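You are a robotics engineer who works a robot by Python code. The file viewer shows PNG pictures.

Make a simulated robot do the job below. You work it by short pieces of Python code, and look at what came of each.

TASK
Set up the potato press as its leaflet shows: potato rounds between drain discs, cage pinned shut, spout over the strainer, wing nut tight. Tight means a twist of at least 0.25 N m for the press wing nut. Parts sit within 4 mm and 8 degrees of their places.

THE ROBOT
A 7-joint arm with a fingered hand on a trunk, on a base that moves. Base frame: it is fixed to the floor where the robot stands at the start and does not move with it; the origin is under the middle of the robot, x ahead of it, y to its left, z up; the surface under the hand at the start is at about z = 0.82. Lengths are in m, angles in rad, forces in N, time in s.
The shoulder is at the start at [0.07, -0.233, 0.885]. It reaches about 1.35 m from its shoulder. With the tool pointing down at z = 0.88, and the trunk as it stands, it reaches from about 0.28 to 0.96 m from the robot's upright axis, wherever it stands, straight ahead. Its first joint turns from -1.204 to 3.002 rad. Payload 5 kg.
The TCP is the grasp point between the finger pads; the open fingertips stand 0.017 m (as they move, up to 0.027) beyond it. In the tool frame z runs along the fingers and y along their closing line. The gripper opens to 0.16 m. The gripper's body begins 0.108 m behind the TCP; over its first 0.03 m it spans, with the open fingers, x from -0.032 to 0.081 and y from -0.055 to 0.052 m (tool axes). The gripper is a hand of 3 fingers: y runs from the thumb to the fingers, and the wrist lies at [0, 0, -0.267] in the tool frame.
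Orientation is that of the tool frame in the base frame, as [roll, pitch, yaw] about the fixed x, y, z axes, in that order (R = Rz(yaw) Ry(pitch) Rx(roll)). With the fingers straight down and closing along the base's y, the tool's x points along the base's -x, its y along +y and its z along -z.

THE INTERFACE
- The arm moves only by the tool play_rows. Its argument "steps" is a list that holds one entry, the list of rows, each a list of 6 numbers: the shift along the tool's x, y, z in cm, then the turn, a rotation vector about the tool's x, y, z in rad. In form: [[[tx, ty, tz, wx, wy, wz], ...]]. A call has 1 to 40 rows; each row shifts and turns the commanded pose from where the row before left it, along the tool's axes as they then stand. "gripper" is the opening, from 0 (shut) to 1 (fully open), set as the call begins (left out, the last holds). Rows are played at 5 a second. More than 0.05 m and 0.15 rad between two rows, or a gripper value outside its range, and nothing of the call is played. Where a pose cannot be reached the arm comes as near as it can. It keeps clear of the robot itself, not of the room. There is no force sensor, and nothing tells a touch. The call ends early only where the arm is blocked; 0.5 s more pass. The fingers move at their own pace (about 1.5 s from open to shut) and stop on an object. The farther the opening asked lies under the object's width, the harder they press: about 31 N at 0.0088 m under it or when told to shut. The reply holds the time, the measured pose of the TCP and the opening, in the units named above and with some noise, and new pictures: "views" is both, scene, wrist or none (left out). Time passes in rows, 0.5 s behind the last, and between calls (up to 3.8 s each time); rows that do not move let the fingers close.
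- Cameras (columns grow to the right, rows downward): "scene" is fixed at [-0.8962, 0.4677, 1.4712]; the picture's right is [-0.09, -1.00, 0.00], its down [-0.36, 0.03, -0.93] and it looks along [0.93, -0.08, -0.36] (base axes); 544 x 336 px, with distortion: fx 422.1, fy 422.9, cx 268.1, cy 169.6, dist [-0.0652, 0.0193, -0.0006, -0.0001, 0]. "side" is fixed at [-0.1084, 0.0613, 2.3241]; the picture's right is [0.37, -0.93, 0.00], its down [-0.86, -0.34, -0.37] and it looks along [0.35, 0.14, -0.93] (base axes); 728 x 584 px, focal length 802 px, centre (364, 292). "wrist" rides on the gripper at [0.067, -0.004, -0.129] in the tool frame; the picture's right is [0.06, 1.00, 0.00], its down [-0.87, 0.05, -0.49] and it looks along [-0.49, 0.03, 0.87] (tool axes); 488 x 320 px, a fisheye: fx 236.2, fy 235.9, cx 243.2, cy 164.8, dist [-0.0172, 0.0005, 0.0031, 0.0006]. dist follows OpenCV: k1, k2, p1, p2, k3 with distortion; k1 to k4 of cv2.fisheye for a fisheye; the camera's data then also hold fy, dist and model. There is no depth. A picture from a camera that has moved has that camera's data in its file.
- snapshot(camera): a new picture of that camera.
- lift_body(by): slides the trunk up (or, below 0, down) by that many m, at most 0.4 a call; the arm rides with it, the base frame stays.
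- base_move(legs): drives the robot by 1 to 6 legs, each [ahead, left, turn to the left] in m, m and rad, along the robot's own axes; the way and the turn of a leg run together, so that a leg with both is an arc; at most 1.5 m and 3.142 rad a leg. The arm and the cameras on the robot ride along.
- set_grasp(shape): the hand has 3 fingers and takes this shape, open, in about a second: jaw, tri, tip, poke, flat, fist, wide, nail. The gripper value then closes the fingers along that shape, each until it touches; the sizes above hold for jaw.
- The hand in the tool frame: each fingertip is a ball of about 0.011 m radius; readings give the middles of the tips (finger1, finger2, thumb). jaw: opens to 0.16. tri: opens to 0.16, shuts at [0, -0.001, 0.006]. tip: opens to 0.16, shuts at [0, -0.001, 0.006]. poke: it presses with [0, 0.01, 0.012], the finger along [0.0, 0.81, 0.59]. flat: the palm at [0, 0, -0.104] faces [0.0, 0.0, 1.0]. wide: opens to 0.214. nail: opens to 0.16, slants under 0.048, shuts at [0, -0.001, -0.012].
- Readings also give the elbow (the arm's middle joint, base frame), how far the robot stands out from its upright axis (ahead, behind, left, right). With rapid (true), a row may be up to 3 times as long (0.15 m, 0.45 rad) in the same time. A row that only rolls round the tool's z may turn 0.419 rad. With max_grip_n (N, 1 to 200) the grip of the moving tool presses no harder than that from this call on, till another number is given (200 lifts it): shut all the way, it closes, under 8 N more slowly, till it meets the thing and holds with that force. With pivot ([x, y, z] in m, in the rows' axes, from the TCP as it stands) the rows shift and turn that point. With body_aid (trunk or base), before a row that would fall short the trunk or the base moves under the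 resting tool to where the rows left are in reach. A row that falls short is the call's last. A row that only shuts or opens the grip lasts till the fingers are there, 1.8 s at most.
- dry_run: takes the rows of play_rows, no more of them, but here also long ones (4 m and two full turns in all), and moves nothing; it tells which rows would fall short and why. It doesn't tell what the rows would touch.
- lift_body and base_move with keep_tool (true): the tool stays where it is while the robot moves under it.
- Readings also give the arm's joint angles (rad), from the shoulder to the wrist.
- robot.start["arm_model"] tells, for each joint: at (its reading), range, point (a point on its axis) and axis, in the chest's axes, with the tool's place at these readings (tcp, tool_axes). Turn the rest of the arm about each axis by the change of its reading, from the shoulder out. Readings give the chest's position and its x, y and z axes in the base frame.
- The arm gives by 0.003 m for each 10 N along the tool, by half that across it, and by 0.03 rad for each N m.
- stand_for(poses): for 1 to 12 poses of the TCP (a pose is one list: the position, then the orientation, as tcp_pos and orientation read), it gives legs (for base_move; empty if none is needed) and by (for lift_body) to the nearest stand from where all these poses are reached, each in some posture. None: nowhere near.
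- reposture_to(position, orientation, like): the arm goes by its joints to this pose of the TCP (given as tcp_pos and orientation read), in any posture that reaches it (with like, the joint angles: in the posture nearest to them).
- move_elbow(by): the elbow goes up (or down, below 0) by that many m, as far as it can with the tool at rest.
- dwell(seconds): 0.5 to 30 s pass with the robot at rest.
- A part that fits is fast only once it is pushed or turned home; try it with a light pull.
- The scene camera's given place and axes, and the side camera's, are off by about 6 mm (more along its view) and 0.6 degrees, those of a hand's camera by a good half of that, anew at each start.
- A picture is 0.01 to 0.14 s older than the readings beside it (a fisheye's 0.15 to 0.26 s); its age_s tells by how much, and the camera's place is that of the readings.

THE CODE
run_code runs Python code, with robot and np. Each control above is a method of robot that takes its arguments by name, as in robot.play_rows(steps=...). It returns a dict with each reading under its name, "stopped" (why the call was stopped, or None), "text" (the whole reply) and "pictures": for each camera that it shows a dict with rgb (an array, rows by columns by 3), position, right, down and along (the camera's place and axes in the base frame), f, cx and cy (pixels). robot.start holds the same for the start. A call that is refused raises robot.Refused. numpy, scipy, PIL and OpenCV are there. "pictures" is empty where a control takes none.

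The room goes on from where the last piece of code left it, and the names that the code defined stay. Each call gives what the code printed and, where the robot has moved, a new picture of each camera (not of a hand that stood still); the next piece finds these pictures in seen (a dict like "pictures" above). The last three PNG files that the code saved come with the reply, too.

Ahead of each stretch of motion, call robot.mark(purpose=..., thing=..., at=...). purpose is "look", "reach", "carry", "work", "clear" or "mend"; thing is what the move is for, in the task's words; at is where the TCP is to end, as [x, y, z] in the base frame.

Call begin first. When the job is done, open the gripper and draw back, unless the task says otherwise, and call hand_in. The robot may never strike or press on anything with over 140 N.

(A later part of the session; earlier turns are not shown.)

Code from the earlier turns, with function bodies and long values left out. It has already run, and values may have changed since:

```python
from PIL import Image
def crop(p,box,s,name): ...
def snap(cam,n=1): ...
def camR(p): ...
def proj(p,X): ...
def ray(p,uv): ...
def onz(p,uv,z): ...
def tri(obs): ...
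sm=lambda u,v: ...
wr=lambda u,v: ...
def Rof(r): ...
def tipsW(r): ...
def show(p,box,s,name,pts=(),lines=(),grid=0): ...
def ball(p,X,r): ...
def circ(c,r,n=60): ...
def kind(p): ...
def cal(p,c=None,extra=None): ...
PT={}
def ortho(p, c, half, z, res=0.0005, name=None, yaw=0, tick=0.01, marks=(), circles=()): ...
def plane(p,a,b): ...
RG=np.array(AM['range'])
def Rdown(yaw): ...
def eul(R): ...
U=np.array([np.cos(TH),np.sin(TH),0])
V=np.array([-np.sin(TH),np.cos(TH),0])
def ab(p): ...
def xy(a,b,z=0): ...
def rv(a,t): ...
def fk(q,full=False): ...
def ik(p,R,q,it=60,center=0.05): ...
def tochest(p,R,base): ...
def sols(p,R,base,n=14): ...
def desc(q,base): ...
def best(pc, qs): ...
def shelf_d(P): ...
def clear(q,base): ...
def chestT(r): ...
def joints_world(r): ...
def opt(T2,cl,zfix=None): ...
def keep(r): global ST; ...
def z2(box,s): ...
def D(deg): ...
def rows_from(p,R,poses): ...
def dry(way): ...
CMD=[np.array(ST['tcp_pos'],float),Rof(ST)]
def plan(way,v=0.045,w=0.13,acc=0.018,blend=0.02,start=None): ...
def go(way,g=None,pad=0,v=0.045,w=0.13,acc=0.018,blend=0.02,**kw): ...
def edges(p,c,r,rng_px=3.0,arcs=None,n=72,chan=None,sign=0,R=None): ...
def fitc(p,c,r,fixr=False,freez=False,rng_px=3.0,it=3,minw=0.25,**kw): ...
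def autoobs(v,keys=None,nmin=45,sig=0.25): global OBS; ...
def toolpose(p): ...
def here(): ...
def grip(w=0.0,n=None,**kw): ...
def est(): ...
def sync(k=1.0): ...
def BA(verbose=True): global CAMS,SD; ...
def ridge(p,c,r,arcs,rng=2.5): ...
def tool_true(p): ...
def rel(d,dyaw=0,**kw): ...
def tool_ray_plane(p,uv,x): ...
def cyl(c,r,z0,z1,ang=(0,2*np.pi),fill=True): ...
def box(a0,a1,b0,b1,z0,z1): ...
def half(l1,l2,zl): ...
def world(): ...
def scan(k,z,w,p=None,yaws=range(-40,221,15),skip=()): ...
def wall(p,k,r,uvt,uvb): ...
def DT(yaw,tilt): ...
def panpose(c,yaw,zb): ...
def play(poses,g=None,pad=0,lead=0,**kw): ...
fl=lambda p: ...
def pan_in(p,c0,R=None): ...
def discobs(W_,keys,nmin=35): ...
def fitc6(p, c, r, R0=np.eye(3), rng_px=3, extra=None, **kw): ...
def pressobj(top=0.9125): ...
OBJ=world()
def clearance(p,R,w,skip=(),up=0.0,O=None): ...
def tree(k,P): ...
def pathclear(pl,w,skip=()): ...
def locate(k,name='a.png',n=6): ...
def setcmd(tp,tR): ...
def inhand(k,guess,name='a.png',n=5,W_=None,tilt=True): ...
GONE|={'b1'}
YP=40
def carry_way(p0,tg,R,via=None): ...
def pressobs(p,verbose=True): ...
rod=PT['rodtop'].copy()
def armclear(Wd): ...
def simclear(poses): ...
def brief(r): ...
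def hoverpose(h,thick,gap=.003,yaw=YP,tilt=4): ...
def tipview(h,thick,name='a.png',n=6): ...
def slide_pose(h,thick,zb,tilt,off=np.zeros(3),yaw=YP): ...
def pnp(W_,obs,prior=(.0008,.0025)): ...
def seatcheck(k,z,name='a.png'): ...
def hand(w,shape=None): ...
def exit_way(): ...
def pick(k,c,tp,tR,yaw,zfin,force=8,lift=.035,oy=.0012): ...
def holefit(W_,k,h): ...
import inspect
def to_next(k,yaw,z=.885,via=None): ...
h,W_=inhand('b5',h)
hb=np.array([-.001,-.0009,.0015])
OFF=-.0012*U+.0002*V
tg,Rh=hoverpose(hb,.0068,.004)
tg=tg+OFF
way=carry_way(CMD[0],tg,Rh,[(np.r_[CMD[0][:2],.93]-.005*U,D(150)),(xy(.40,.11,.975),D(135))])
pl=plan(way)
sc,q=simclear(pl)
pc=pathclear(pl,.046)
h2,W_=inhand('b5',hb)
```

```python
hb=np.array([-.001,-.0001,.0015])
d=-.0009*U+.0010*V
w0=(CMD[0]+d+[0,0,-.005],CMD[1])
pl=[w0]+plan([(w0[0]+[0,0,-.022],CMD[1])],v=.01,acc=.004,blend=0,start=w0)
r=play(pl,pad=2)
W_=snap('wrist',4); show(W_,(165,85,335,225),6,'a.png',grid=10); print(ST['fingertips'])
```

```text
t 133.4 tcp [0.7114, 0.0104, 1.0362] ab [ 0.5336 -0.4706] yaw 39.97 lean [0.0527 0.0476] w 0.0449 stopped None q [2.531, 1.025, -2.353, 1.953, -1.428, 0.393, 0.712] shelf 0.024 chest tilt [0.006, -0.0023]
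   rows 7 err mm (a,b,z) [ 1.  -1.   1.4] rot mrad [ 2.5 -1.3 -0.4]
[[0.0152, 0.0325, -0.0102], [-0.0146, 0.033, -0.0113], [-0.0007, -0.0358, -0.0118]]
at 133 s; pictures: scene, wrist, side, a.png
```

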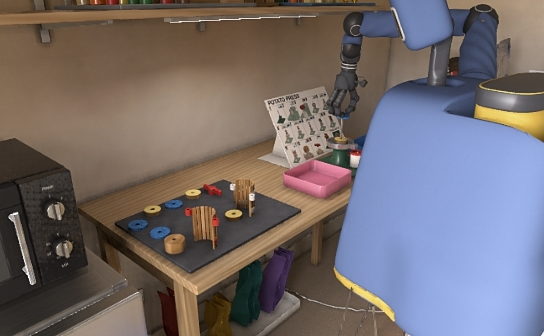

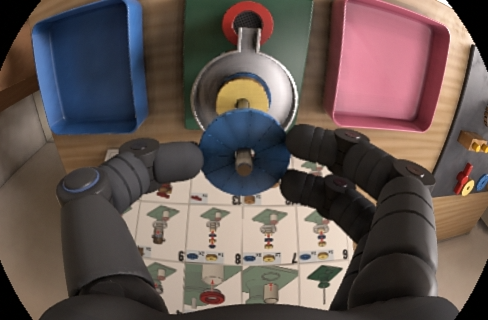

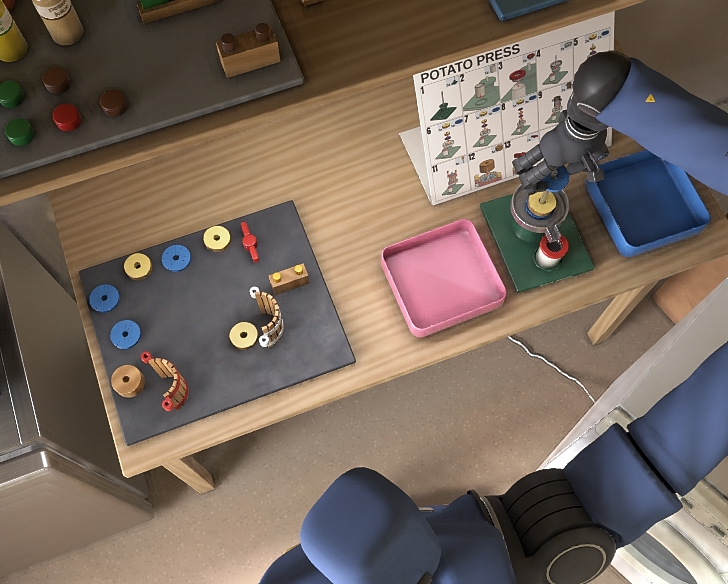

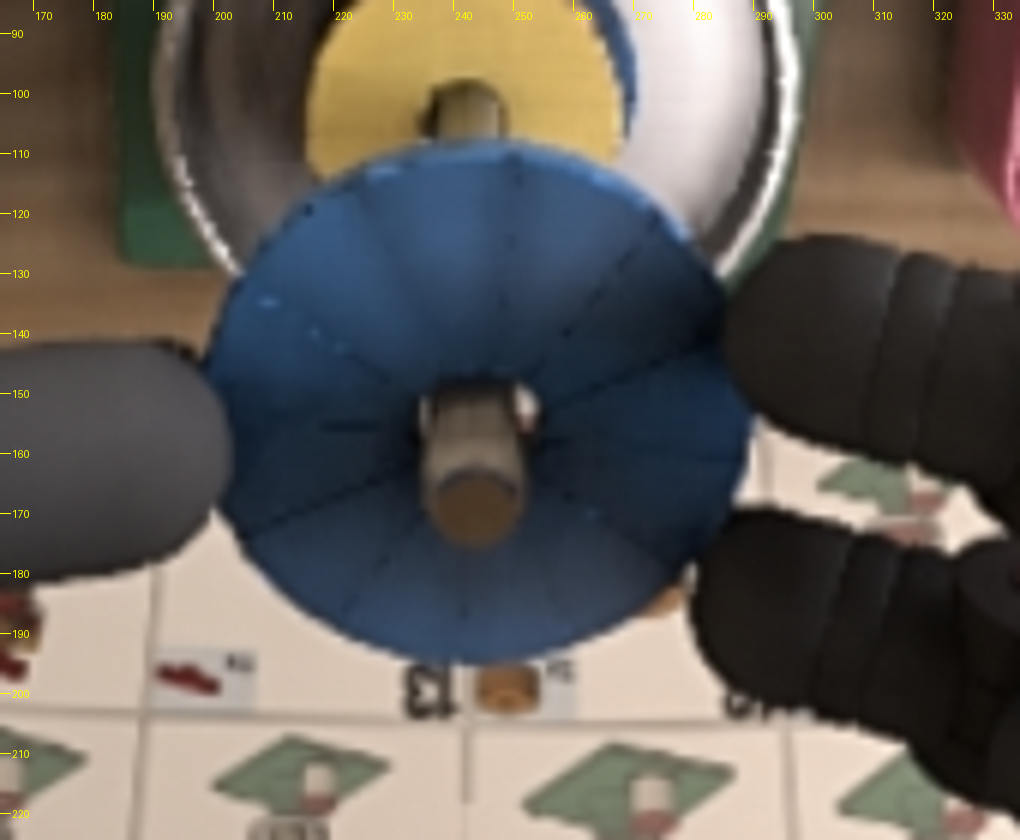

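```python
def descend(h,thick,ztcp,d=np.zeros(3),v=.025,pad=2):
    b=CMD[0]+CMD[1]@(h+[0,0,thick]); R0=D(YP); q=b+d-R0@(h+[0,0,thick])
    zmid=max(CMD[0][2]-.04,ztcp+.012)
    return go([(np.r_[q[:2],zmid],R0),(np.r_[q[:2],ztcp],R0)],v=v,acc=.008,blend=0,pad=pad)
r=descend(hb,.0068,.9495,-.0005*V)
W_=snap('wrist',4); show(W_,(150,40,340,240),4,'a.png',grid=10)
```

```text
t 135.1 tcp [0.7109, 0.0095, 0.9507] ab [ 0.5326 -0.471 ] yaw 40.03 lean [-0.001   0.0012] w 0.0449 stopped None q [2.412, 1.009, -2.402, 1.948, -1.347, 0.347, 0.73] shelf 0.063 chest tilt [0.0059, -0.0023]
   rows 8 err mm (a,b,z) [-0.6 -0.8  1.2] rot mrad [ 1.6 -0.1  0.5]
at 135 s; pictures: scene, wrist, side, a.png
```

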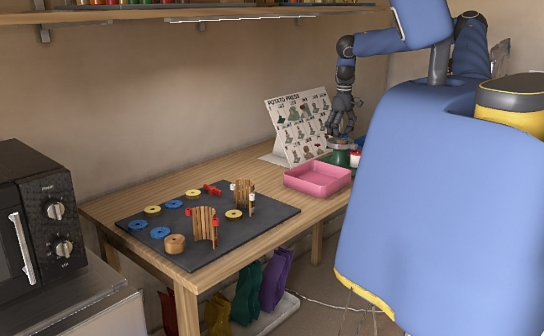

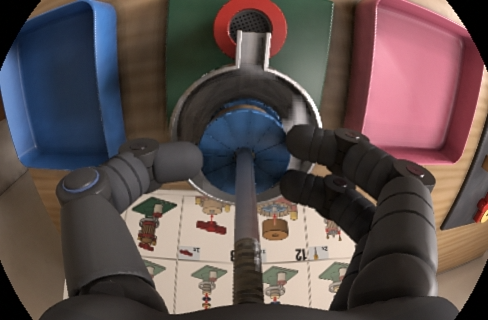

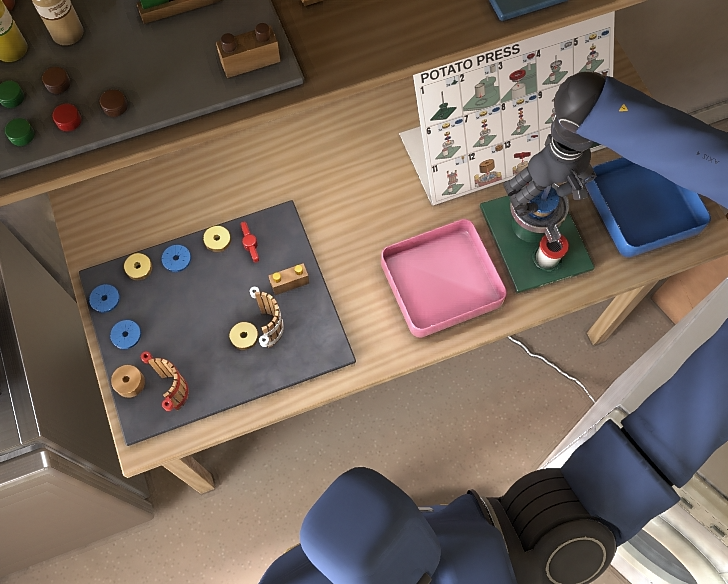

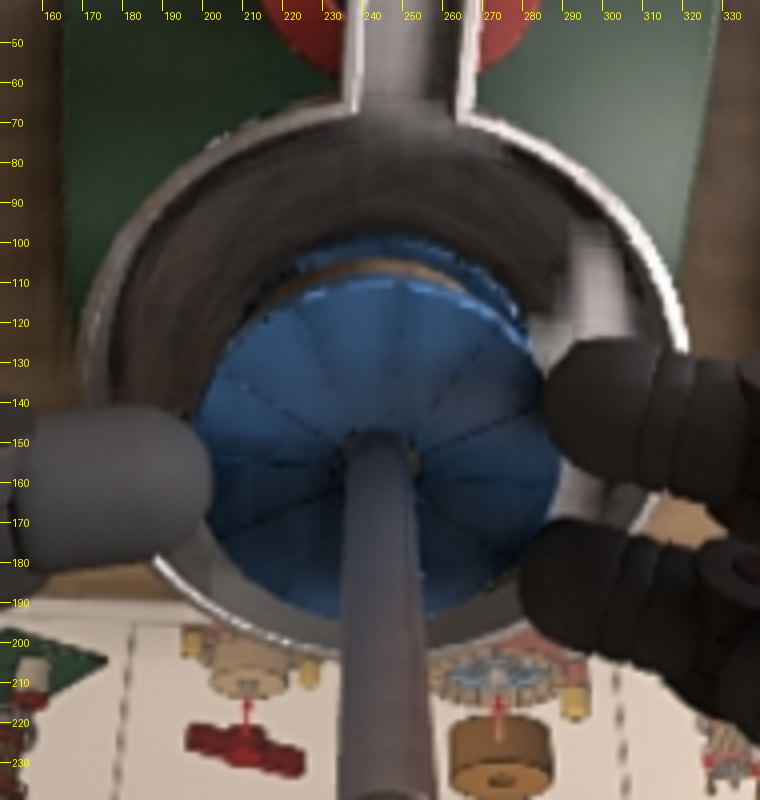

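```python
robot.mark(purpose='clear',thing='second drain disc',at=[float(x) for x in CMD[0]])
r=play([],g=.060,pad=3)
W_=seatcheck('b5',.9405)
OBJ.update(pressobj(.941)); sync(.7)
for k in ['y3','y2','b2','y4','b4','b3']: scan(k,.838,.058,yaws=range(-60,200,10))
P=np.r_[PT['y3'][:2],.876]
for yw in (115,):
    way=exit_way()+[(xy(.56,-.17,.935),D(80)),(xy(.70,-.04,.882),D(yw)),(P,D(yw))]; pl=plan(way); sc,q=simclear(pl); pc=pathclear(pl,.06); print(len(pl),sc,q); print(pc)
```

```text
t 136.8 tcp [0.7111, 0.0097, 0.9508] ab [ 0.5329 -0.4709] yaw 40.03 lean [-0.001   0.0012] w 0.06 stopped None q [2.414, 1.009, -2.402, 1.948, -1.347, 0.347, 0.728] shelf 0.063 chest tilt [0.0059, -0.0022]
   rows 3 err mm (a,b,z) [-0.3 -0.8  1.3] rot mrad [ 1.6 -0.1  0.5]
seated at [0.7128 0.0115 0.9409] expected z 0.9405 0.21 45
y3 -60:28nut -50:36nut -40:28nut -30:19nut -20:9nut -10:-0nut 0:-8nut 10:-11nut 20:-9nut 30:-10nut 40:-10nut 50:-10nut 60:-6nut 70:3b2 80:5b2 90:10b2 100:17b2 110:24b2 120:28nut 130:21nut 140:13nut 150:4nut 160:-6nut 170:-12nut 180:-12nut 190:-12nut
y2 -60:-6white -50:4white -40:0white -30:-9white -20:-17white -10:-16white 0:-17white 10:-16white 20:-17white 30:-16white 40:-16white 50:-16white 60:-17white 70:-16white 80:-17white 90:-16white 100:-14white 110:-3white 120:6white 130:-4white 140:-13white 150:-15white 160:-16white 170:-15white 180:-16white 190:-16white
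b2 -60:33y3 -50:32y4 -40:25y4 -30:18y4 -20:10y4 -10:3y4 0:-4y4 10:-8y4 20:-9y4 30:-8y4 40:-6y4 50:-8y4 60:-8y4 70:-6y4 80:0y4 90:8y4 100:16y4 110:23y4 120:30y4 130:38y4 140:40y4 150:33y4 160:25y4 170:17y4 180:9y4 190:2y4
y4 -60:28b2 -50:35b2 -40:38b2 -30:31b2 -20:24b2 -10:17b2 0:10b2 10:4b2 20:-1b2 30:-2b2 40:-3b2 50:-2b2 60:2b2 70:6b3 80:3b3 90:3b3 100:5b3 110:10b3 120:16b3 130:23b3 140:23b2 150:16b2 160:9b2 170:3b2 180:-2b2 190:-4b2
b4 -60:-5block -50:-4block -40:1block -30:1red -20:1red -10:4b3 0:7b3 10:12b3 20:19b3 30:26b3 40:33red 50:27red 60:25red 70:20block 80:10block 90:1block 100:-4block 110:-6block 120:-3block 130:-5block 140:-6block 150:-2block 160:6block 170:10red 180:13red 190:21red
b3 -60:12b4 -50:8b4 -40:6b4 -30:6b4 -20:8b4 -10:12b4 0:18b4 10:26b4 20:31y4 30:22y4 40:14y4 50:8y4 60:4y4 70:2y4 80:4y4 90:8y4 100:13b4 110:7b4 120:4b4 130:3b4 140:4b4 150:4b4 160:3b4 170:3b4 180:7b4 190:12b4
19 [0.068 0.084 0.096 0.101 0.103 0.094 0.083 0.076 0.067 0.057 0.045 0.035 0.026 0.019 0.014 0.012 0.011 0.012 0.013] [ 2.0332 -0.0345 -2.145   1.4565 -1.0364  0.5223  0.1179]
[(0.0067, 'stack'), (0.0138, 'stack'), (0.0289, 'panP'), (0.0303, 'panP'), (0.0453, 'panP'), (0.0652, 'panP'), (0.0752, 'pink'), (0.0682, 'pink'), (0.0608, 'pink'), (0.0552, 'pink'), (0.0545, 'pink'), (0.0556, 'pin2'), (0.0408, 'pin2'), (0.0373, 'holder'), (0.0375, 'holder'), (0.0153, 'nut'), (0.0138, 'nut'), (0.0143, 'nut'), (0.0253, 'y3')]
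at 137 s; pictures: scene, wrist, side, a.png
```

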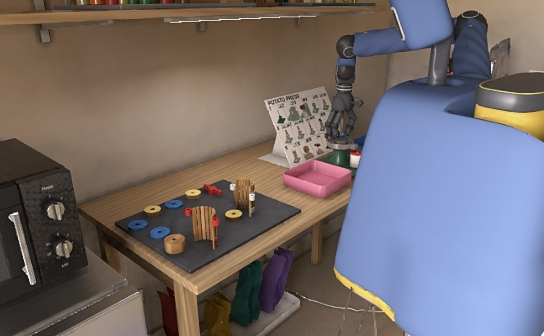

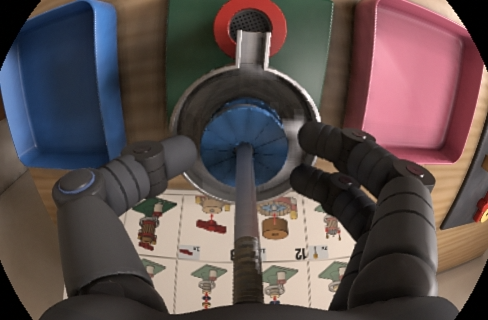

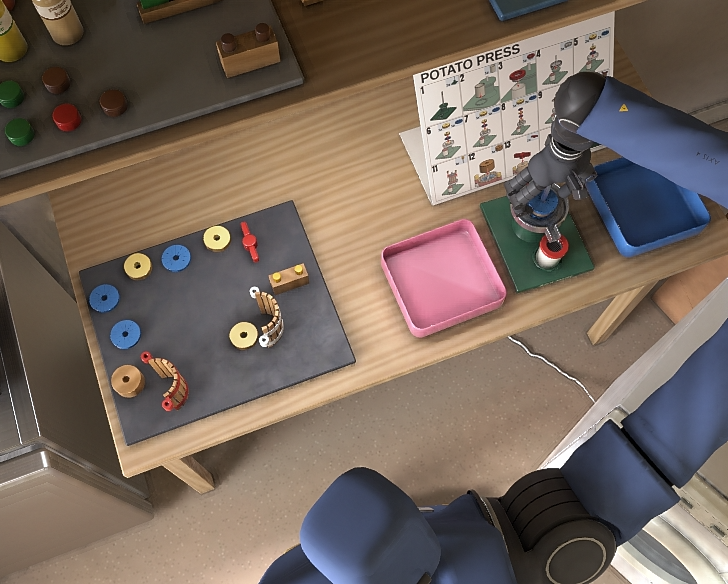

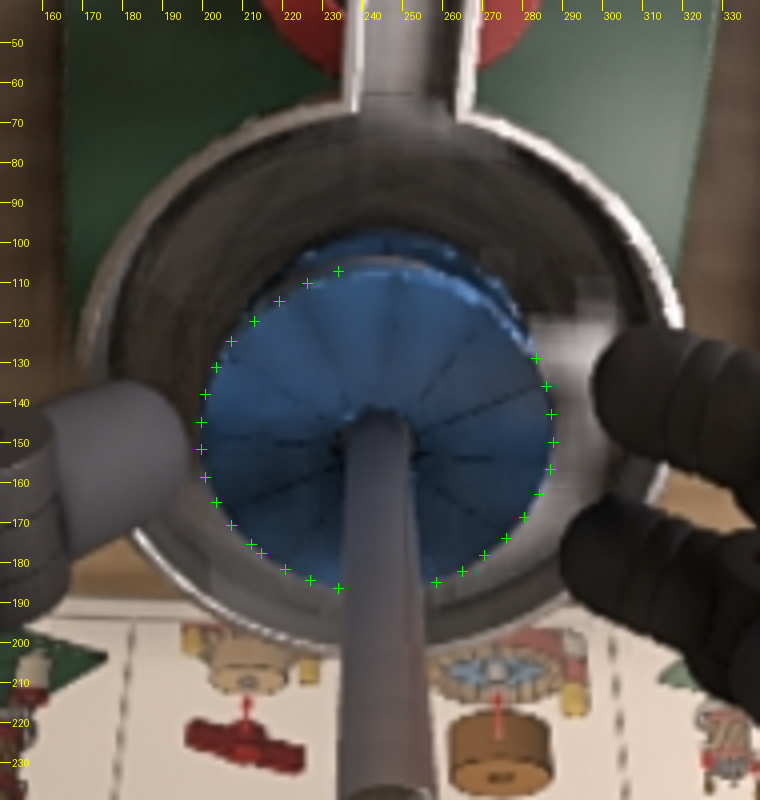

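```python
def DL(yaw,lean): return rv(V,-np.radians(lean))@D(yaw)
print(DL(115,8)[:,2]@U)
P=np.r_[PT['y3'][:2],.872]
for ln in (0,6,10):
    way=exit_way()+[(xy(.56,-.17,.94),DL(80,ln)),(xy(.70,-.03,.892),DL(110,ln)),(xy(.725,.10,.888),DL(115,ln*.7)),(P,D(115))]; pl=plan(way); sc,q=simclear(pl); pc=pathclear(pl,.06); print(len(pl),sc[-10:],q); print(pc[-9:])
print(ST['elbow'])
```

```text
0.13917310096006544
19 [0.055 0.044 0.032 0.023 0.015 0.01  0.008 0.007 0.011 0.014] [ 2.0325 -0.0372 -2.153   1.4578 -1.0261  0.5218  0.1229]
[(0.0613, 'pink'), (0.057, 'pin2'), (0.0407, 'pin2'), (0.0388, 'pin2'), (0.0393, 'pin2'), (0.0254, 'nut'), (0.0222, 'nut'), (0.0203, 'nut'), (0.0229, 'y3')]
19 [0.071 0.057 0.045 0.033 0.023 0.017 0.012 0.01  0.012 0.014] [ 2.0271 -0.0342 -2.1441  1.456  -1.0371  0.5163  0.1173]
[(0.0579, 'pink'), (0.0542, 'pin2'), (0.037, 'pin2'), (0.0349, 'pin2'), (0.0357, 'pin2'), (0.0226, 'nut'), (0.0191, 'nut'), (0.0173, 'nut'), (0.0229, 'y3')]
19 [0.082 0.068 0.054 0.041 0.03  0.022 0.015 0.012 0.013 0.015] [ 2.0228 -0.0319 -2.1372  1.4546 -1.0457  0.512   0.113 ]
[(0.0556, 'pink'), (0.0525, 'pin2'), (0.0347, 'pin2'), (0.0327, 'pin2'), (0.0329, 'holder'), (0.0208, 'nut'), (0.017, 'nut'), (0.0152, 'nut'), (0.0229, 'y3')]
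[0.5436, -0.3809, 1.385]
at 137 s; pictures: none, as the robot has not moved
```

```python
def simarm(poses,dz=0.,q=None):
    c,Rc=chestT(ST); c=c+[0,0,dz]; q0=np.array(ST['joint angles']); q=q0 if q is None else q; out=[]
    p0,R0=fk(q0); off=np.array(ST['tcp_pos'])-(c-[0,0,dz]+Rc@p0)
    for p,R in poses:
        q,e=ik(Rc.T@(p-off-c),Rc.T@R,q,it=12,center=0.0); _,_,J=fk(q,True); Wd=[c+Rc@j[0]+off for j in J]; out.append((armclear(Wd),q.copy(),Wd,e))
    return out
way=exit_way()+[(xy(.56,-.17,.94),D(80)),(xy(.70,-.03,.888),D(110)),(xy(.725,.10,.884),D(115)),(P,D(115))]; pl=plan(way)
for dz in (0,-.03,-.06):
    o=simarm(pl,dz); print(dz,np.round([x[0] for x in o],3)); print([ (ab(w).round(3),round(w[2],3)) for w in o[-2][2]],o[-2][1])
```

```text
0 [0.067 0.083 0.096 0.101 0.103 0.094 0.083 0.075 0.066 0.055 0.044 0.034 0.024 0.017 0.012 0.01  0.008 0.012 0.014]
[(array([-0.024, -0.084]), np.float64(1.162)), (array([-0.034, -0.172]), np.float64(1.162)), (array([ 0.116, -0.187]), np.float64(1.238)), (array([ 0.477, -0.192]), np.float64(1.398)), (array([0.683, 0.138]), np.float64(1.225)), (array([0.728, 0.13 ]), np.float64(1.143)), (array([0.728, 0.13 ]), np.float64(1.088))] [ 2.0423 -0.0094 -2.1559  1.4843 -1.0252  0.517   0.1168]
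-0.03 [0.07  0.086 0.099 0.104 0.107 0.099 0.087 0.078 0.071 0.063 0.053 0.043 0.035 0.028 0.024 0.021 0.021 0.024 0.026]
[(array([-0.024, -0.084]), np.float64(1.132)), (array([-0.034, -0.172]), np.float64(1.132)), (array([ 0.113, -0.187]), np.float64(1.213)), (array([ 0.468, -0.192]), np.float64(1.386)), (array([0.68 , 0.139]), np.float64(1.223)), (array([0.728, 0.13 ]), np.float64(1.143)), (array([0.728, 0.13 ]), np.float64(1.088))] [ 2.0779 -0.007  -2.1463  1.4823 -1.0406  0.5528  0.1096]
-0.06 [0.072 0.088 0.102 0.108 0.111 0.103 0.091 0.082 0.076 0.069 0.061 0.053 0.045 0.039 0.036 0.033 0.033 0.036 0.038]
[(array([-0.024, -0.084]), np.float64(1.102)), (array([-0.034, -0.172]), np.float64(1.102)), (array([ 0.11 , -0.187]), np.float64(1.189)), (array([ 0.458, -0.191]), np.float64(1.375)), (array([0.677, 0.14 ]), np.float64(1.221)), (array([0.728, 0.13 ]), np.float64(1.143)), (array([0.728, 0.13 ]), np.float64(1.088))] [ 2.1161 -0.0072 -2.1428  1.4776 -1.0506  0.5928  0.1026]
at 137 s; pictures: none, as the robot has not moved
```

```python
AM=robot.start['arm_model']
def family(p,R,c,Rc,qs,n=60,step=.04):
    off=np.zeros(3); pl_,Rl=Rc.T@(p-c),Rc.T@R
    q,e=ik(pl_,Rl,qs,it=80)
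    if e>1e-3: return []
    out=[]
    for sg in (1,-1):
        qq=q.copy(); prev=None
        for i in range(n):
            a,Ra,J=fk(qq,True); Wd=[c+Rc@j[0] for j in J]; out.append((sg*i,armclear(Wd),qq.copy(),Wd))
            Jm=np.array([np.r_[np.cross(ax,a-pt),0.3*ax] for pt,ax in J]).T; nv=np.linalg.svd(Jm)[2][-1]
            if prev is None: nv=nv*np.sign(nv[2])*sg
            elif nv@prev<0: nv=-nv
            prev=nv; q2=qq+step*nv
            if (q2<RG[:,0]).any() or (q2>RG[:,1]).any(): break
            qq,e=ik(pl_,Rl,q2,it=4,center=0)
            if e>1e-3: break
    return sorted(out,key=lambda x:x[0])
c0,Rc0=chestT(ST); qn=np.array(ST['joint angles']); print(c0, np.array(ST['tcp_pos'])-(c0+Rc0@fk(qn)[0]))
for dz in (0,-.06,-.12,-.2):
    for nm,pp,R in (('nut',np.r_[rod[:2],1.075],D(40)),('low',np.r_[rod[:2],.95],D(40)),('y3',np.r_[PT['y3'][:2],.885],D(115))):
        F=family(pp,R,c0+[0,0,dz],Rc0,qn)
        if not F: print(dz,nm,'none'); continue
        print(dz,nm,len(F),'|'.join(f" {f[1]:.3f} q1 {f[2][0]:.2f} q3 {f[2][2]:.2f} q5 {f[2][4]:.2f} ez {f[3][3][2]:.2f} " for f in (F[0],F[len(F)//2],F[-1])))
```

```text
[-0.101  -0.0017  1.1647] [ 0.0004  0.0002 -0.0026]
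0 nut none
0 low 15  0.064 q1 2.50 q3 -2.56 q5 -1.23 ez 1.42 | 0.061 q1 2.38 q3 -2.37 q5 -1.36 ez 1.37 | 0.059 q1 2.27 q3 -2.20 q5 -1.47 ez 1.34 
0 y3 42  -0.001 q1 2.27 q3 -2.55 q5 -0.43 ez 1.49 | 0.006 q1 2.06 q3 -2.17 q5 -1.01 ez 1.41 | 0.081 q1 1.80 q3 -1.75 q5 -1.45 ez 1.28 
-0.06 nut none
-0.06 low none
-0.06 y3 42  0.023 q1 2.35 q3 -2.55 q5 -0.41 ez 1.46 | 0.030 q1 2.14 q3 -2.18 q5 -1.00 ez 1.39 | 0.092 q1 1.89 q3 -1.77 q5 -1.46 ez 1.27 
-0.12 nut none
-0.12 low none
-0.12 y3 42  0.049 q1 2.42 q3 -2.56 q5 -0.37 ez 1.43 | 0.053 q1 2.24 q3 -2.21 q5 -0.98 ez 1.37 | 0.100 q1 1.99 q3 -1.81 q5 -1.45 ez 1.27 
-0.2 nut none
-0.2 low none
-0.2 y3 42  0.085 q1 2.51 q3 -2.56 q5 -0.36 ez 1.38 | 0.088 q1 2.34 q3 -2.23 q5 -0.98 ez 1.33 | 0.118 q1 2.12 q3 -1.86 q5 -1.46 ez 1.25
at 137 s; pictures: none, as the robot has not moved
```

```python
P=np.r_[PT['y3'][:2],.870]; ln=8
way=exit_way()+[(xy(.56,-.17,.94),DL(80,ln)),(xy(.70,-.03,.890),DL(110,ln)),(xy(.722,.10,.886),DL(115,ln*.8)),(P,D(115))]; pl=plan(way); sc,q=simclear(pl); pc=pathclear(pl,.06); print(len(pl),sc[-10:],q); print(pc[-9:])
if sc.min()>=.011 and min(c[0] for c in pc[2:])>.013:
    robot.mark(purpose='reach',thing='second potato round',at=[float(x) for x in PT['y3']])
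    r=play(pl,g=.058,pad=2)
    W_,p,tp,tR,c=locate('y3')
```

```text
19 [0.077 0.063 0.05  0.037 0.027 0.02  0.015 0.012 0.013 0.015] [ 2.0226 -0.0333 -2.1414  1.4553 -1.0403  0.5119  0.1156]
[(0.0563, 'pink'), (0.0528, 'pin2'), (0.035, 'pin2'), (0.0329, 'pin2'), (0.033, 'holder'), (0.0194, 'nut'), (0.0156, 'nut'), (0.0142, 'nut'), (0.0211, 'y3')]
t 141.7 tcp [0.4437, 0.6002, 0.8713] ab [0.732  0.1459] yaw 115.08 lean [0.0042 0.0019] w 0.0576 stopped None q [2.028, -0.023, -2.136, 1.468, -1.04, 0.503, 0.115] shelf 0.013 chest tilt [0.0048, 0.0021]
   rows 21 err mm (a,b,z) [ 1.7 -0.8  1.3] rot mrad [-1.4 -4.4  1.5]
y3 shift from map mm [ 2.9 -0.4] 0.45 46
pnp [ 1.9  1.4 -0.3 -1.1  2.   0.2] [[0.1, 0.1], [-0.1, -0.2], [0.1, -0.0], [0.1, 0.0], [0.0, 0.1]]
  fit [0.442  0.5997 0.8435] r 26.55 0.28 50 freez [0.4419 0.5997 0.8433] tcp [0.4422 0.5998 0.8719] read [0.4437, 0.6002, 0.8713] in tool [0.0001 0.0003 0.0284]
at 142 s; pictures: scene, wrist, side, a.png
```

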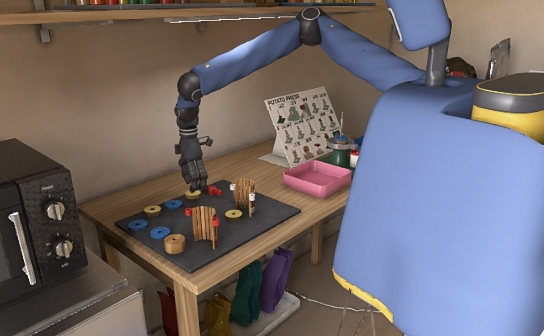

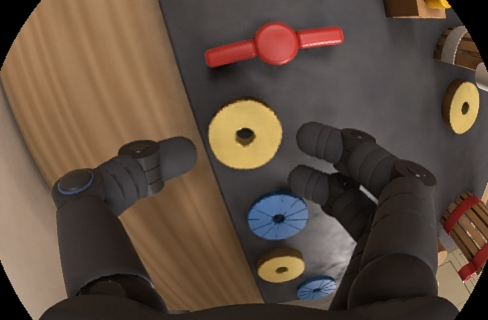

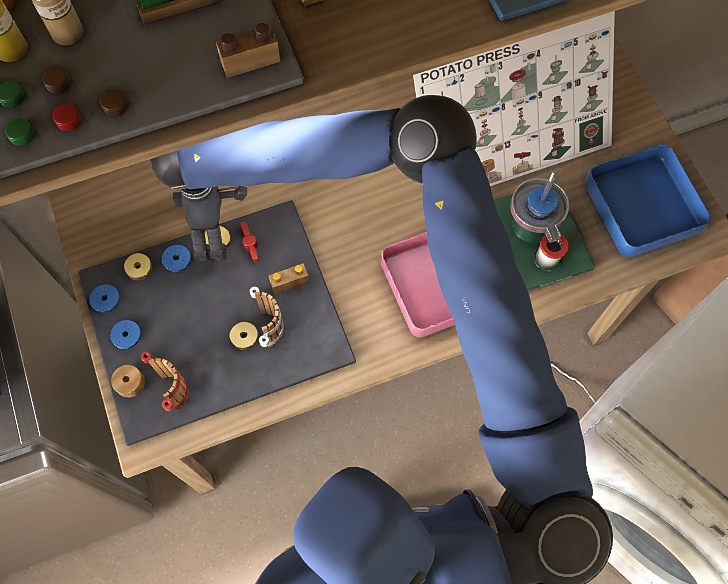

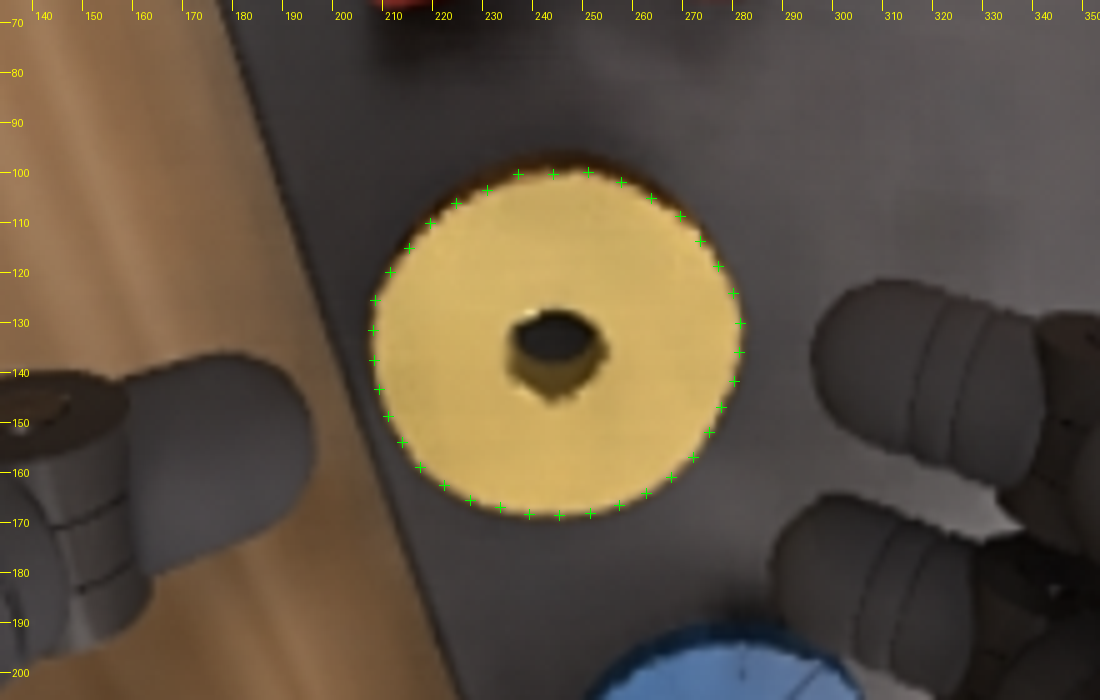

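```python
def pick(k,c,tp,tR,yaw,zfin,force=8,oy=.0012,z0=.8385,ox=0.):
    setcmd(tp,tR); R=D(yaw); P=np.r_[c[:2],0]-R@np.array([ox,oy,0]); P[2]=z0
    r=go([(P+[0,0,.012],R),(P,R)],v=.016,acc=.005,blend=.002,pad=1); print(r['fingertips'])
    r=play([(np.r_[P[:2],zfin],R)],g=0,pad=4,max_grip_n=force); print(r['fingertips'])
    h,W_=inhand(k,[-.001,0,zfin+.0008-PT[k][2]],'a.png'); return h,W_
h,W_=pick('y3',c,tp,tR,115,.839,z0=.842)
hh,E=holefit(W_,'y3',h)
```

```text
t 143.1 tcp [0.4427, 0.6009, 0.8418] ab [0.7317 0.1471] yaw 115.08 lean [0.0042 0.0019] w 0.0576 stopped None q [1.99, -0.024, -2.145, 1.468, -1.028, 0.466, 0.12] shelf 0.023 chest tilt [0.0048, 0.0022]
   rows 5 err mm (a,b,z) [ 0.2  0.8 -0.2] rot mrad [-1.4 -4.4  1.5]
[[0.0148, 0.0399, -0.005], [-0.0146, 0.0387, -0.0043], [0.0003, -0.0412, -0.006]]
t 144.6 tcp [0.4427, 0.5996, 0.8371] ab [0.7308 0.1462] yaw 115.08 lean [0.0042 0.0019] w 0.0459 stopped None q [1.986, -0.026, -2.147, 1.466, -1.026, 0.463, 0.12] shelf 0.026 chest tilt [0.0048, 0.0021]
   rows 5 err mm (a,b,z) [-0.7 -0.2 -1.9] rot mrad [-1.4 -4.4  1.5]
[[0.0153, 0.031, -0.0119], [-0.0153, 0.0327, -0.0119], [-0.0004, -0.035, -0.0111]]
  in tool mm [-2.6  1.3 -4.9] tilt(tool) [0.094 0.151] 0.26 52 world [0.4416 0.6014 0.8421]
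  hole in tool mm [-2.7  0.6 -4.9] r 6.79 0.19 41
at 145 s; pictures: scene, wrist, side, a.png
```

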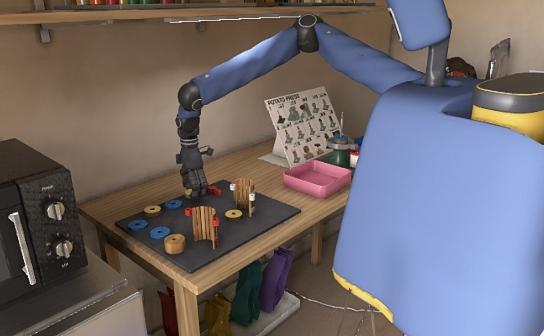

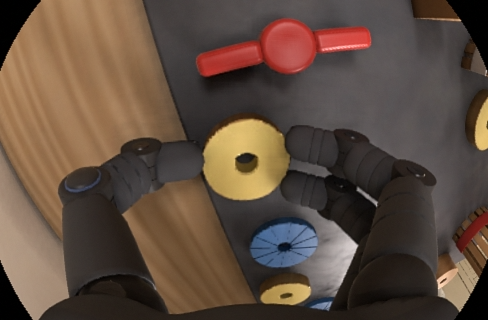

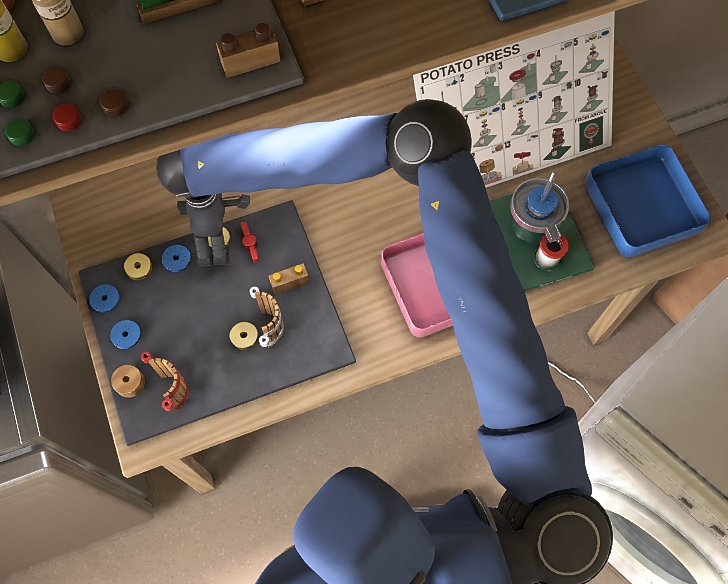

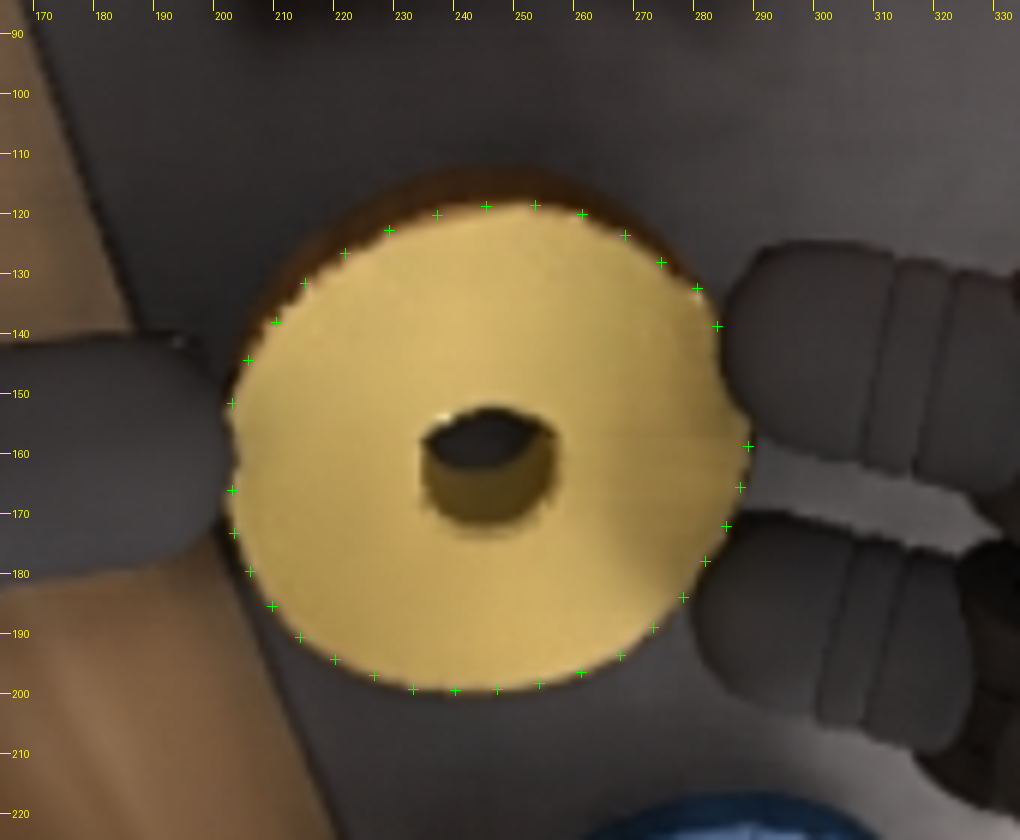

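```python
NUTV=W_
GONE.add('y3'); hy=np.array([-.0021,.0007,-.0059]); hpx0=(246,162.5)
tg,Rh=hoverpose(hy,.013,.004); tg=tg+OFF
def back_via(ln=8): return [(np.r_[CMD[0][:2],.878],CMD[1]),(xy(.718,.09,.887),DL(113,ln*.8)),(xy(.69,-.03,.895),DL(108,ln)),(xy(.55,-.18,.975),DL(80,ln*.7))]
way=carry_way(CMD[0],tg,Rh,back_via())
pl=plan(way,blend=.012); sc,q=simclear(pl); pc=pathclear(pl,.046); print(len(pl),sc,pc); print([ (ab(a).round(3).tolist(),round(a[2],3)) for a,b in pl[:6]])
if sc.min()>=.010 and min(c[0] for c in pc)>.012:
    robot.mark(purpose='carry',thing='second potato round',at=[float(x) for x in np.r_[rod[:2],.95]])
    r=play(pl,pad=3)
    W_,p,tp,tR=tipview(hy,.013)
```

```text
19 [0.02  0.011 0.013 0.017 0.023 0.031 0.038 0.046 0.053 0.058 0.057 0.053 0.052 0.053 0.054 0.05  0.045 0.027 0.017] [(0.0291, 'nut'), (0.0276, 'nut'), (0.0249, 'nut'), (0.0292, 'nut'), (0.0322, 'pin2'), (0.032, 'pin2'), (0.0359, 'pin2'), (0.0536, 'pin2'), (0.0817, 'pink'), (0.0855, 'pink'), (0.099, 'pink'), (0.1176, 'pink'), (0.118, 'rod'), (0.0895, 'rod'), (0.0682, 'rod'), (0.0396, 'rod'), (0.0263, 'rod'), (0.0213, 'rod'), (0.0237, 'rod')]
[([0.731, 0.146], np.float64(0.857)), ([0.727, 0.127], np.float64(0.881)), ([0.717, 0.084], np.float64(0.887)), ([0.707, 0.042], np.float64(0.89)), ([0.697, -0.001], np.float64(0.893)), ([0.68, -0.04], np.float64(0.901))]
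t 149.9 tcp [0.7098, 0.0092, 1.0602] ab [ 0.5316 -0.4704] yaw 39.97 lean [0.0563 0.0386] w 0.0449 stopped None q [2.562, 1.004, -2.354, 1.936, -1.456, 0.426, 0.698] shelf 0.018 chest tilt [0.0058, -0.0023]
   rows 22 err mm (a,b,z) [-0.8  1.7 -0.3] rot mrad [-6.5  2.1 -1. ]
pnp [-1.4  0.5  0.  -1.1 -3.1 -0.2] [[-0.3, 0.1], [0.1, -0.1]]
tcp [0.7122 0.0095 1.0605] hole-rod mm (a,b,z of underside) [-0.1  0.4  5. ]
ideal tip px [245.6906 148.8493] map tip px [245.0038 148.9558]
at 150 s; pictures: scene, wrist, side, a.png
```

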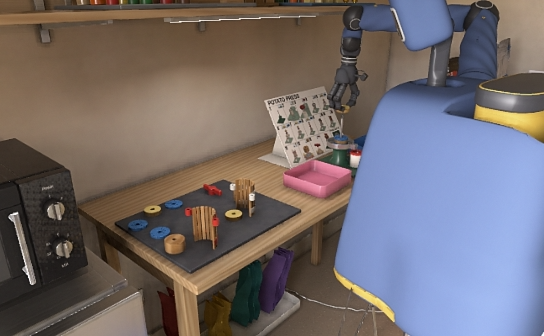

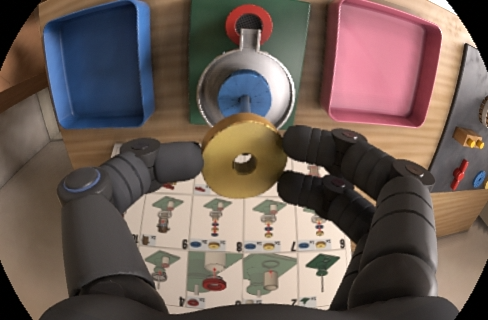

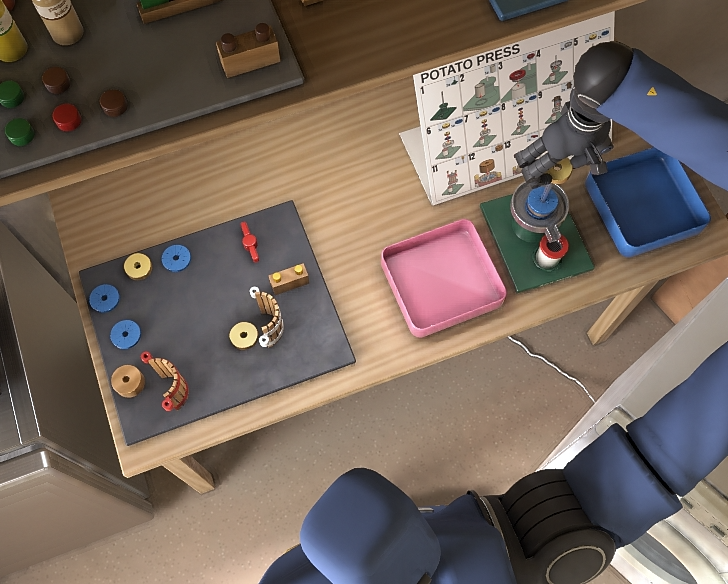

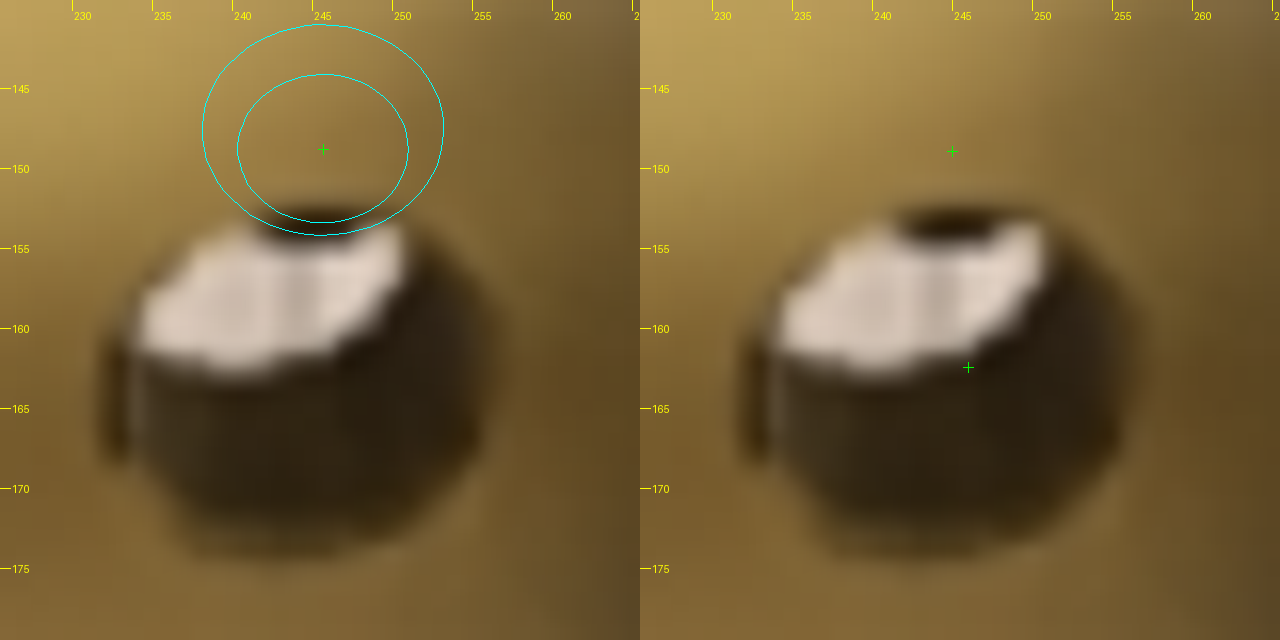

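```python
a=show(NUTV,(185,100,305,210),5,None,grid=10); b=show(W_,(185,100,305,210),5,None,grid=10)
im=Image.new('RGB',(1200,550)); im.paste(a,(0,0)); im.paste(b,(600,0)); im.save('a.png'); print(ST['fingertips'])
```

```text
[[0.0146, 0.0303, -0.0115], [-0.015, 0.0309, -0.0119], [0.0005, -0.0362, -0.0116]]
at 150 s; pictures: a.png
```

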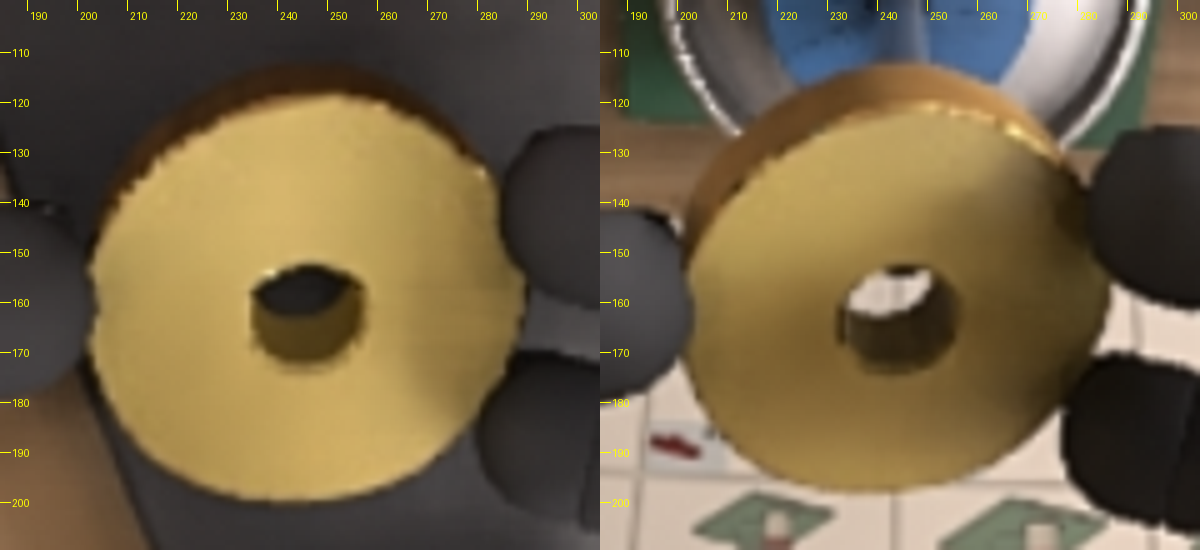

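```python
def tool_pt(W_,uv,zt):
    p=cal(W_); tp,tR=toolpose(p); d=tR.T@ray(p,np.array([uv],float))[0]; o=tR.T@(np.array(p['position'])-tp); return o+d*(zt-o[2])/d[2]
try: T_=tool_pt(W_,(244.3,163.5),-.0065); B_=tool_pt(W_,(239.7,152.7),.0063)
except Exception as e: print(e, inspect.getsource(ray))
ax=(B_-T_)/np.linalg.norm(B_-T_); print(T_*1000,B_*1000,ax, tR@ax, ab(tR@ax))
tip=rod+.0005*U-.0002*V
M_=(T_+B_)/2
print('mid-rod',1000*ab(tp+tR@M_-tip),(tp+tR@B_-tip)[2])
dR=rv(U,np.radians(7)); print(ab(dR@tR@ax))
dR=rv(U,np.radians(-7)); print(ab(dR@tR@ax))
```

```text
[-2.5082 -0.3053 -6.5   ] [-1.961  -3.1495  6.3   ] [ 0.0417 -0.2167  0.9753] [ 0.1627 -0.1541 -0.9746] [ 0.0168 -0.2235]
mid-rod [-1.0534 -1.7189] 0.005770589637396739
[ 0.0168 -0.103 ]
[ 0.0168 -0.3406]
at 150 s; pictures: none, as the robot has not moved
```

```python
def about(M,Mw,R): return Mw-R@M,R
Mc=CMD[0]+CMD[1]@M_; e=tp+tR@M_-tip; Mc=Mc-np.r_[e[:2],0]
R1=rv(U,np.radians(9))@CMD[1]; R2=rv(U,np.radians(9))@DT(YP,3)
way=[about(M_,Mc+[0,0,-.002],R1),about(M_,Mc+[0,0,-.028],R2)]
pl=plan(way[:1],v=.012,w=.07,acc=.004)+plan(way[1:],v=.01,acc=.004,start=way[0]); print(len(pl),simclear(pl)); 
print(robot.dry_run(steps=[rows_from(CMD[0],CMD[1],pl)])['text'])
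```

```text
10 (array([0.017, 0.018, 0.019, 0.019, 0.02 , 0.02 , 0.02 , 0.02 , 0.021, 0.022]), array([ 2.5185,  1.0731, -2.3529,  1.8899, -1.396 ,  0.5069,  0.65  ]))
every row is in reach
fingertips at the last pose, as now bent (base frame): [[0.681, 0.022, 1.048], [0.703, 0.042, 1.05], [0.734, -0.018, 1.039]]
at 150 s; pictures: scene, wrist, side
```

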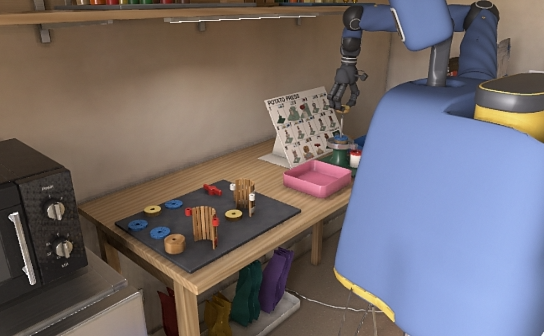

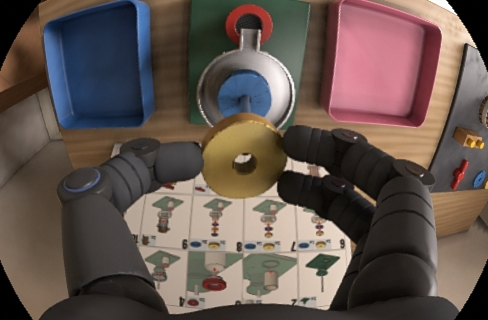

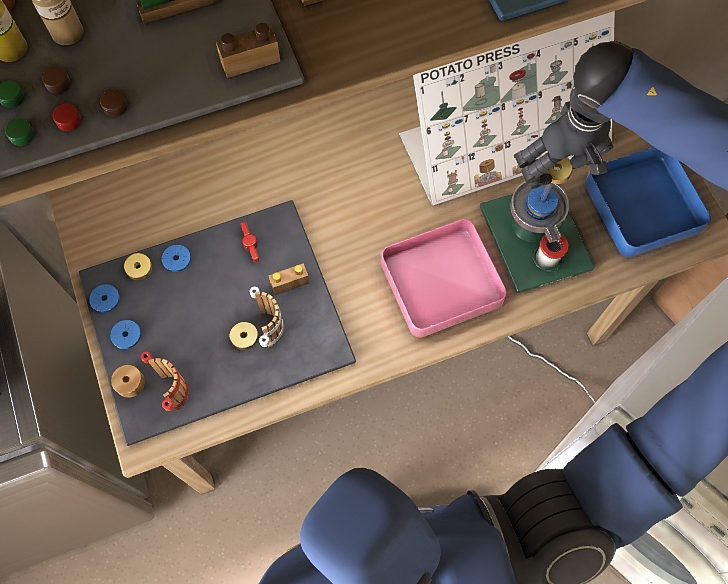

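```python
r=play(plan(way[:1],v=.012,w=.07,acc=.004),pad=2)
def tipview2(T_,B_,name='a.png',n=6):
    W_=snap('wrist',n); p=pnp(W_,[(PT[k],uv,s) for k,uv,s in pressobs(cal(W_),False)]); tp,tR=tool_true(p)
    top=tp+tR@T_; bot=tp+tR@B_; mid=(top+bot)/2; print('tcp',tp,'mid-rod mm',(1000*ab(mid-rod)).round(1),'gap',round(1000*(bot[2]-rod[2]),1))
    uv=proj(p,top)[0].astype(int); ideal=np.r_[mid[:2],rod[2]]
    a=show(W_,(uv[0]-20,uv[1]-22,uv[0]+20,uv[1]+18),16,None,proj(p,[ideal]),[proj(p,circ(ideal,.0035)),proj(p,circ(ideal-[0,0,.0015],.005))],grid=5)
    b=show(W_,(uv[0]-20,uv[1]-22,uv[0]+20,uv[1]+18),16,None,proj(p,[rod,top,bot]),grid=5)
    im=Image.new('RGB',(1280,640)); im.paste(a,(0,0)); im.paste(b,(640,0)); im.save(name); print('ideal tip px',proj(p,ideal)[0],'map tip px',proj(p,rod)[0])
    return W_,p,tp,tR
W_,p,tp,tR=tipview2(T_,B_)
```

```text
t 151.6 tcp [0.7105, 0.0119, 1.0587] ab [ 0.5339 -0.4689] yaw 39.45 lean [-0.0511  0.1599] w 0.0449 stopped None q [2.543, 1.07, -2.332, 1.883, -1.424, 0.518, 0.646] shelf 0.019 chest tilt [0.0058, -0.0025]
   rows 7 err mm (a,b,z) [ 0.5  1.5 -0.1] rot mrad [-0.7 -0.2  0.9]
pnp [-0.3  1.2  0.2 -2.8 -0.7  0.1] [[-0.1, 0.2], [0.1, -0.0]]
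tcp [0.7121 0.0113 1.06  ] mid-rod mm [ 0.6 -0.5] gap 4.9
ideal tip px [239.2884 148.7155] map tip px [240.1157 147.8359]
at 152 s; pictures: scene, wrist, side, a.png
```

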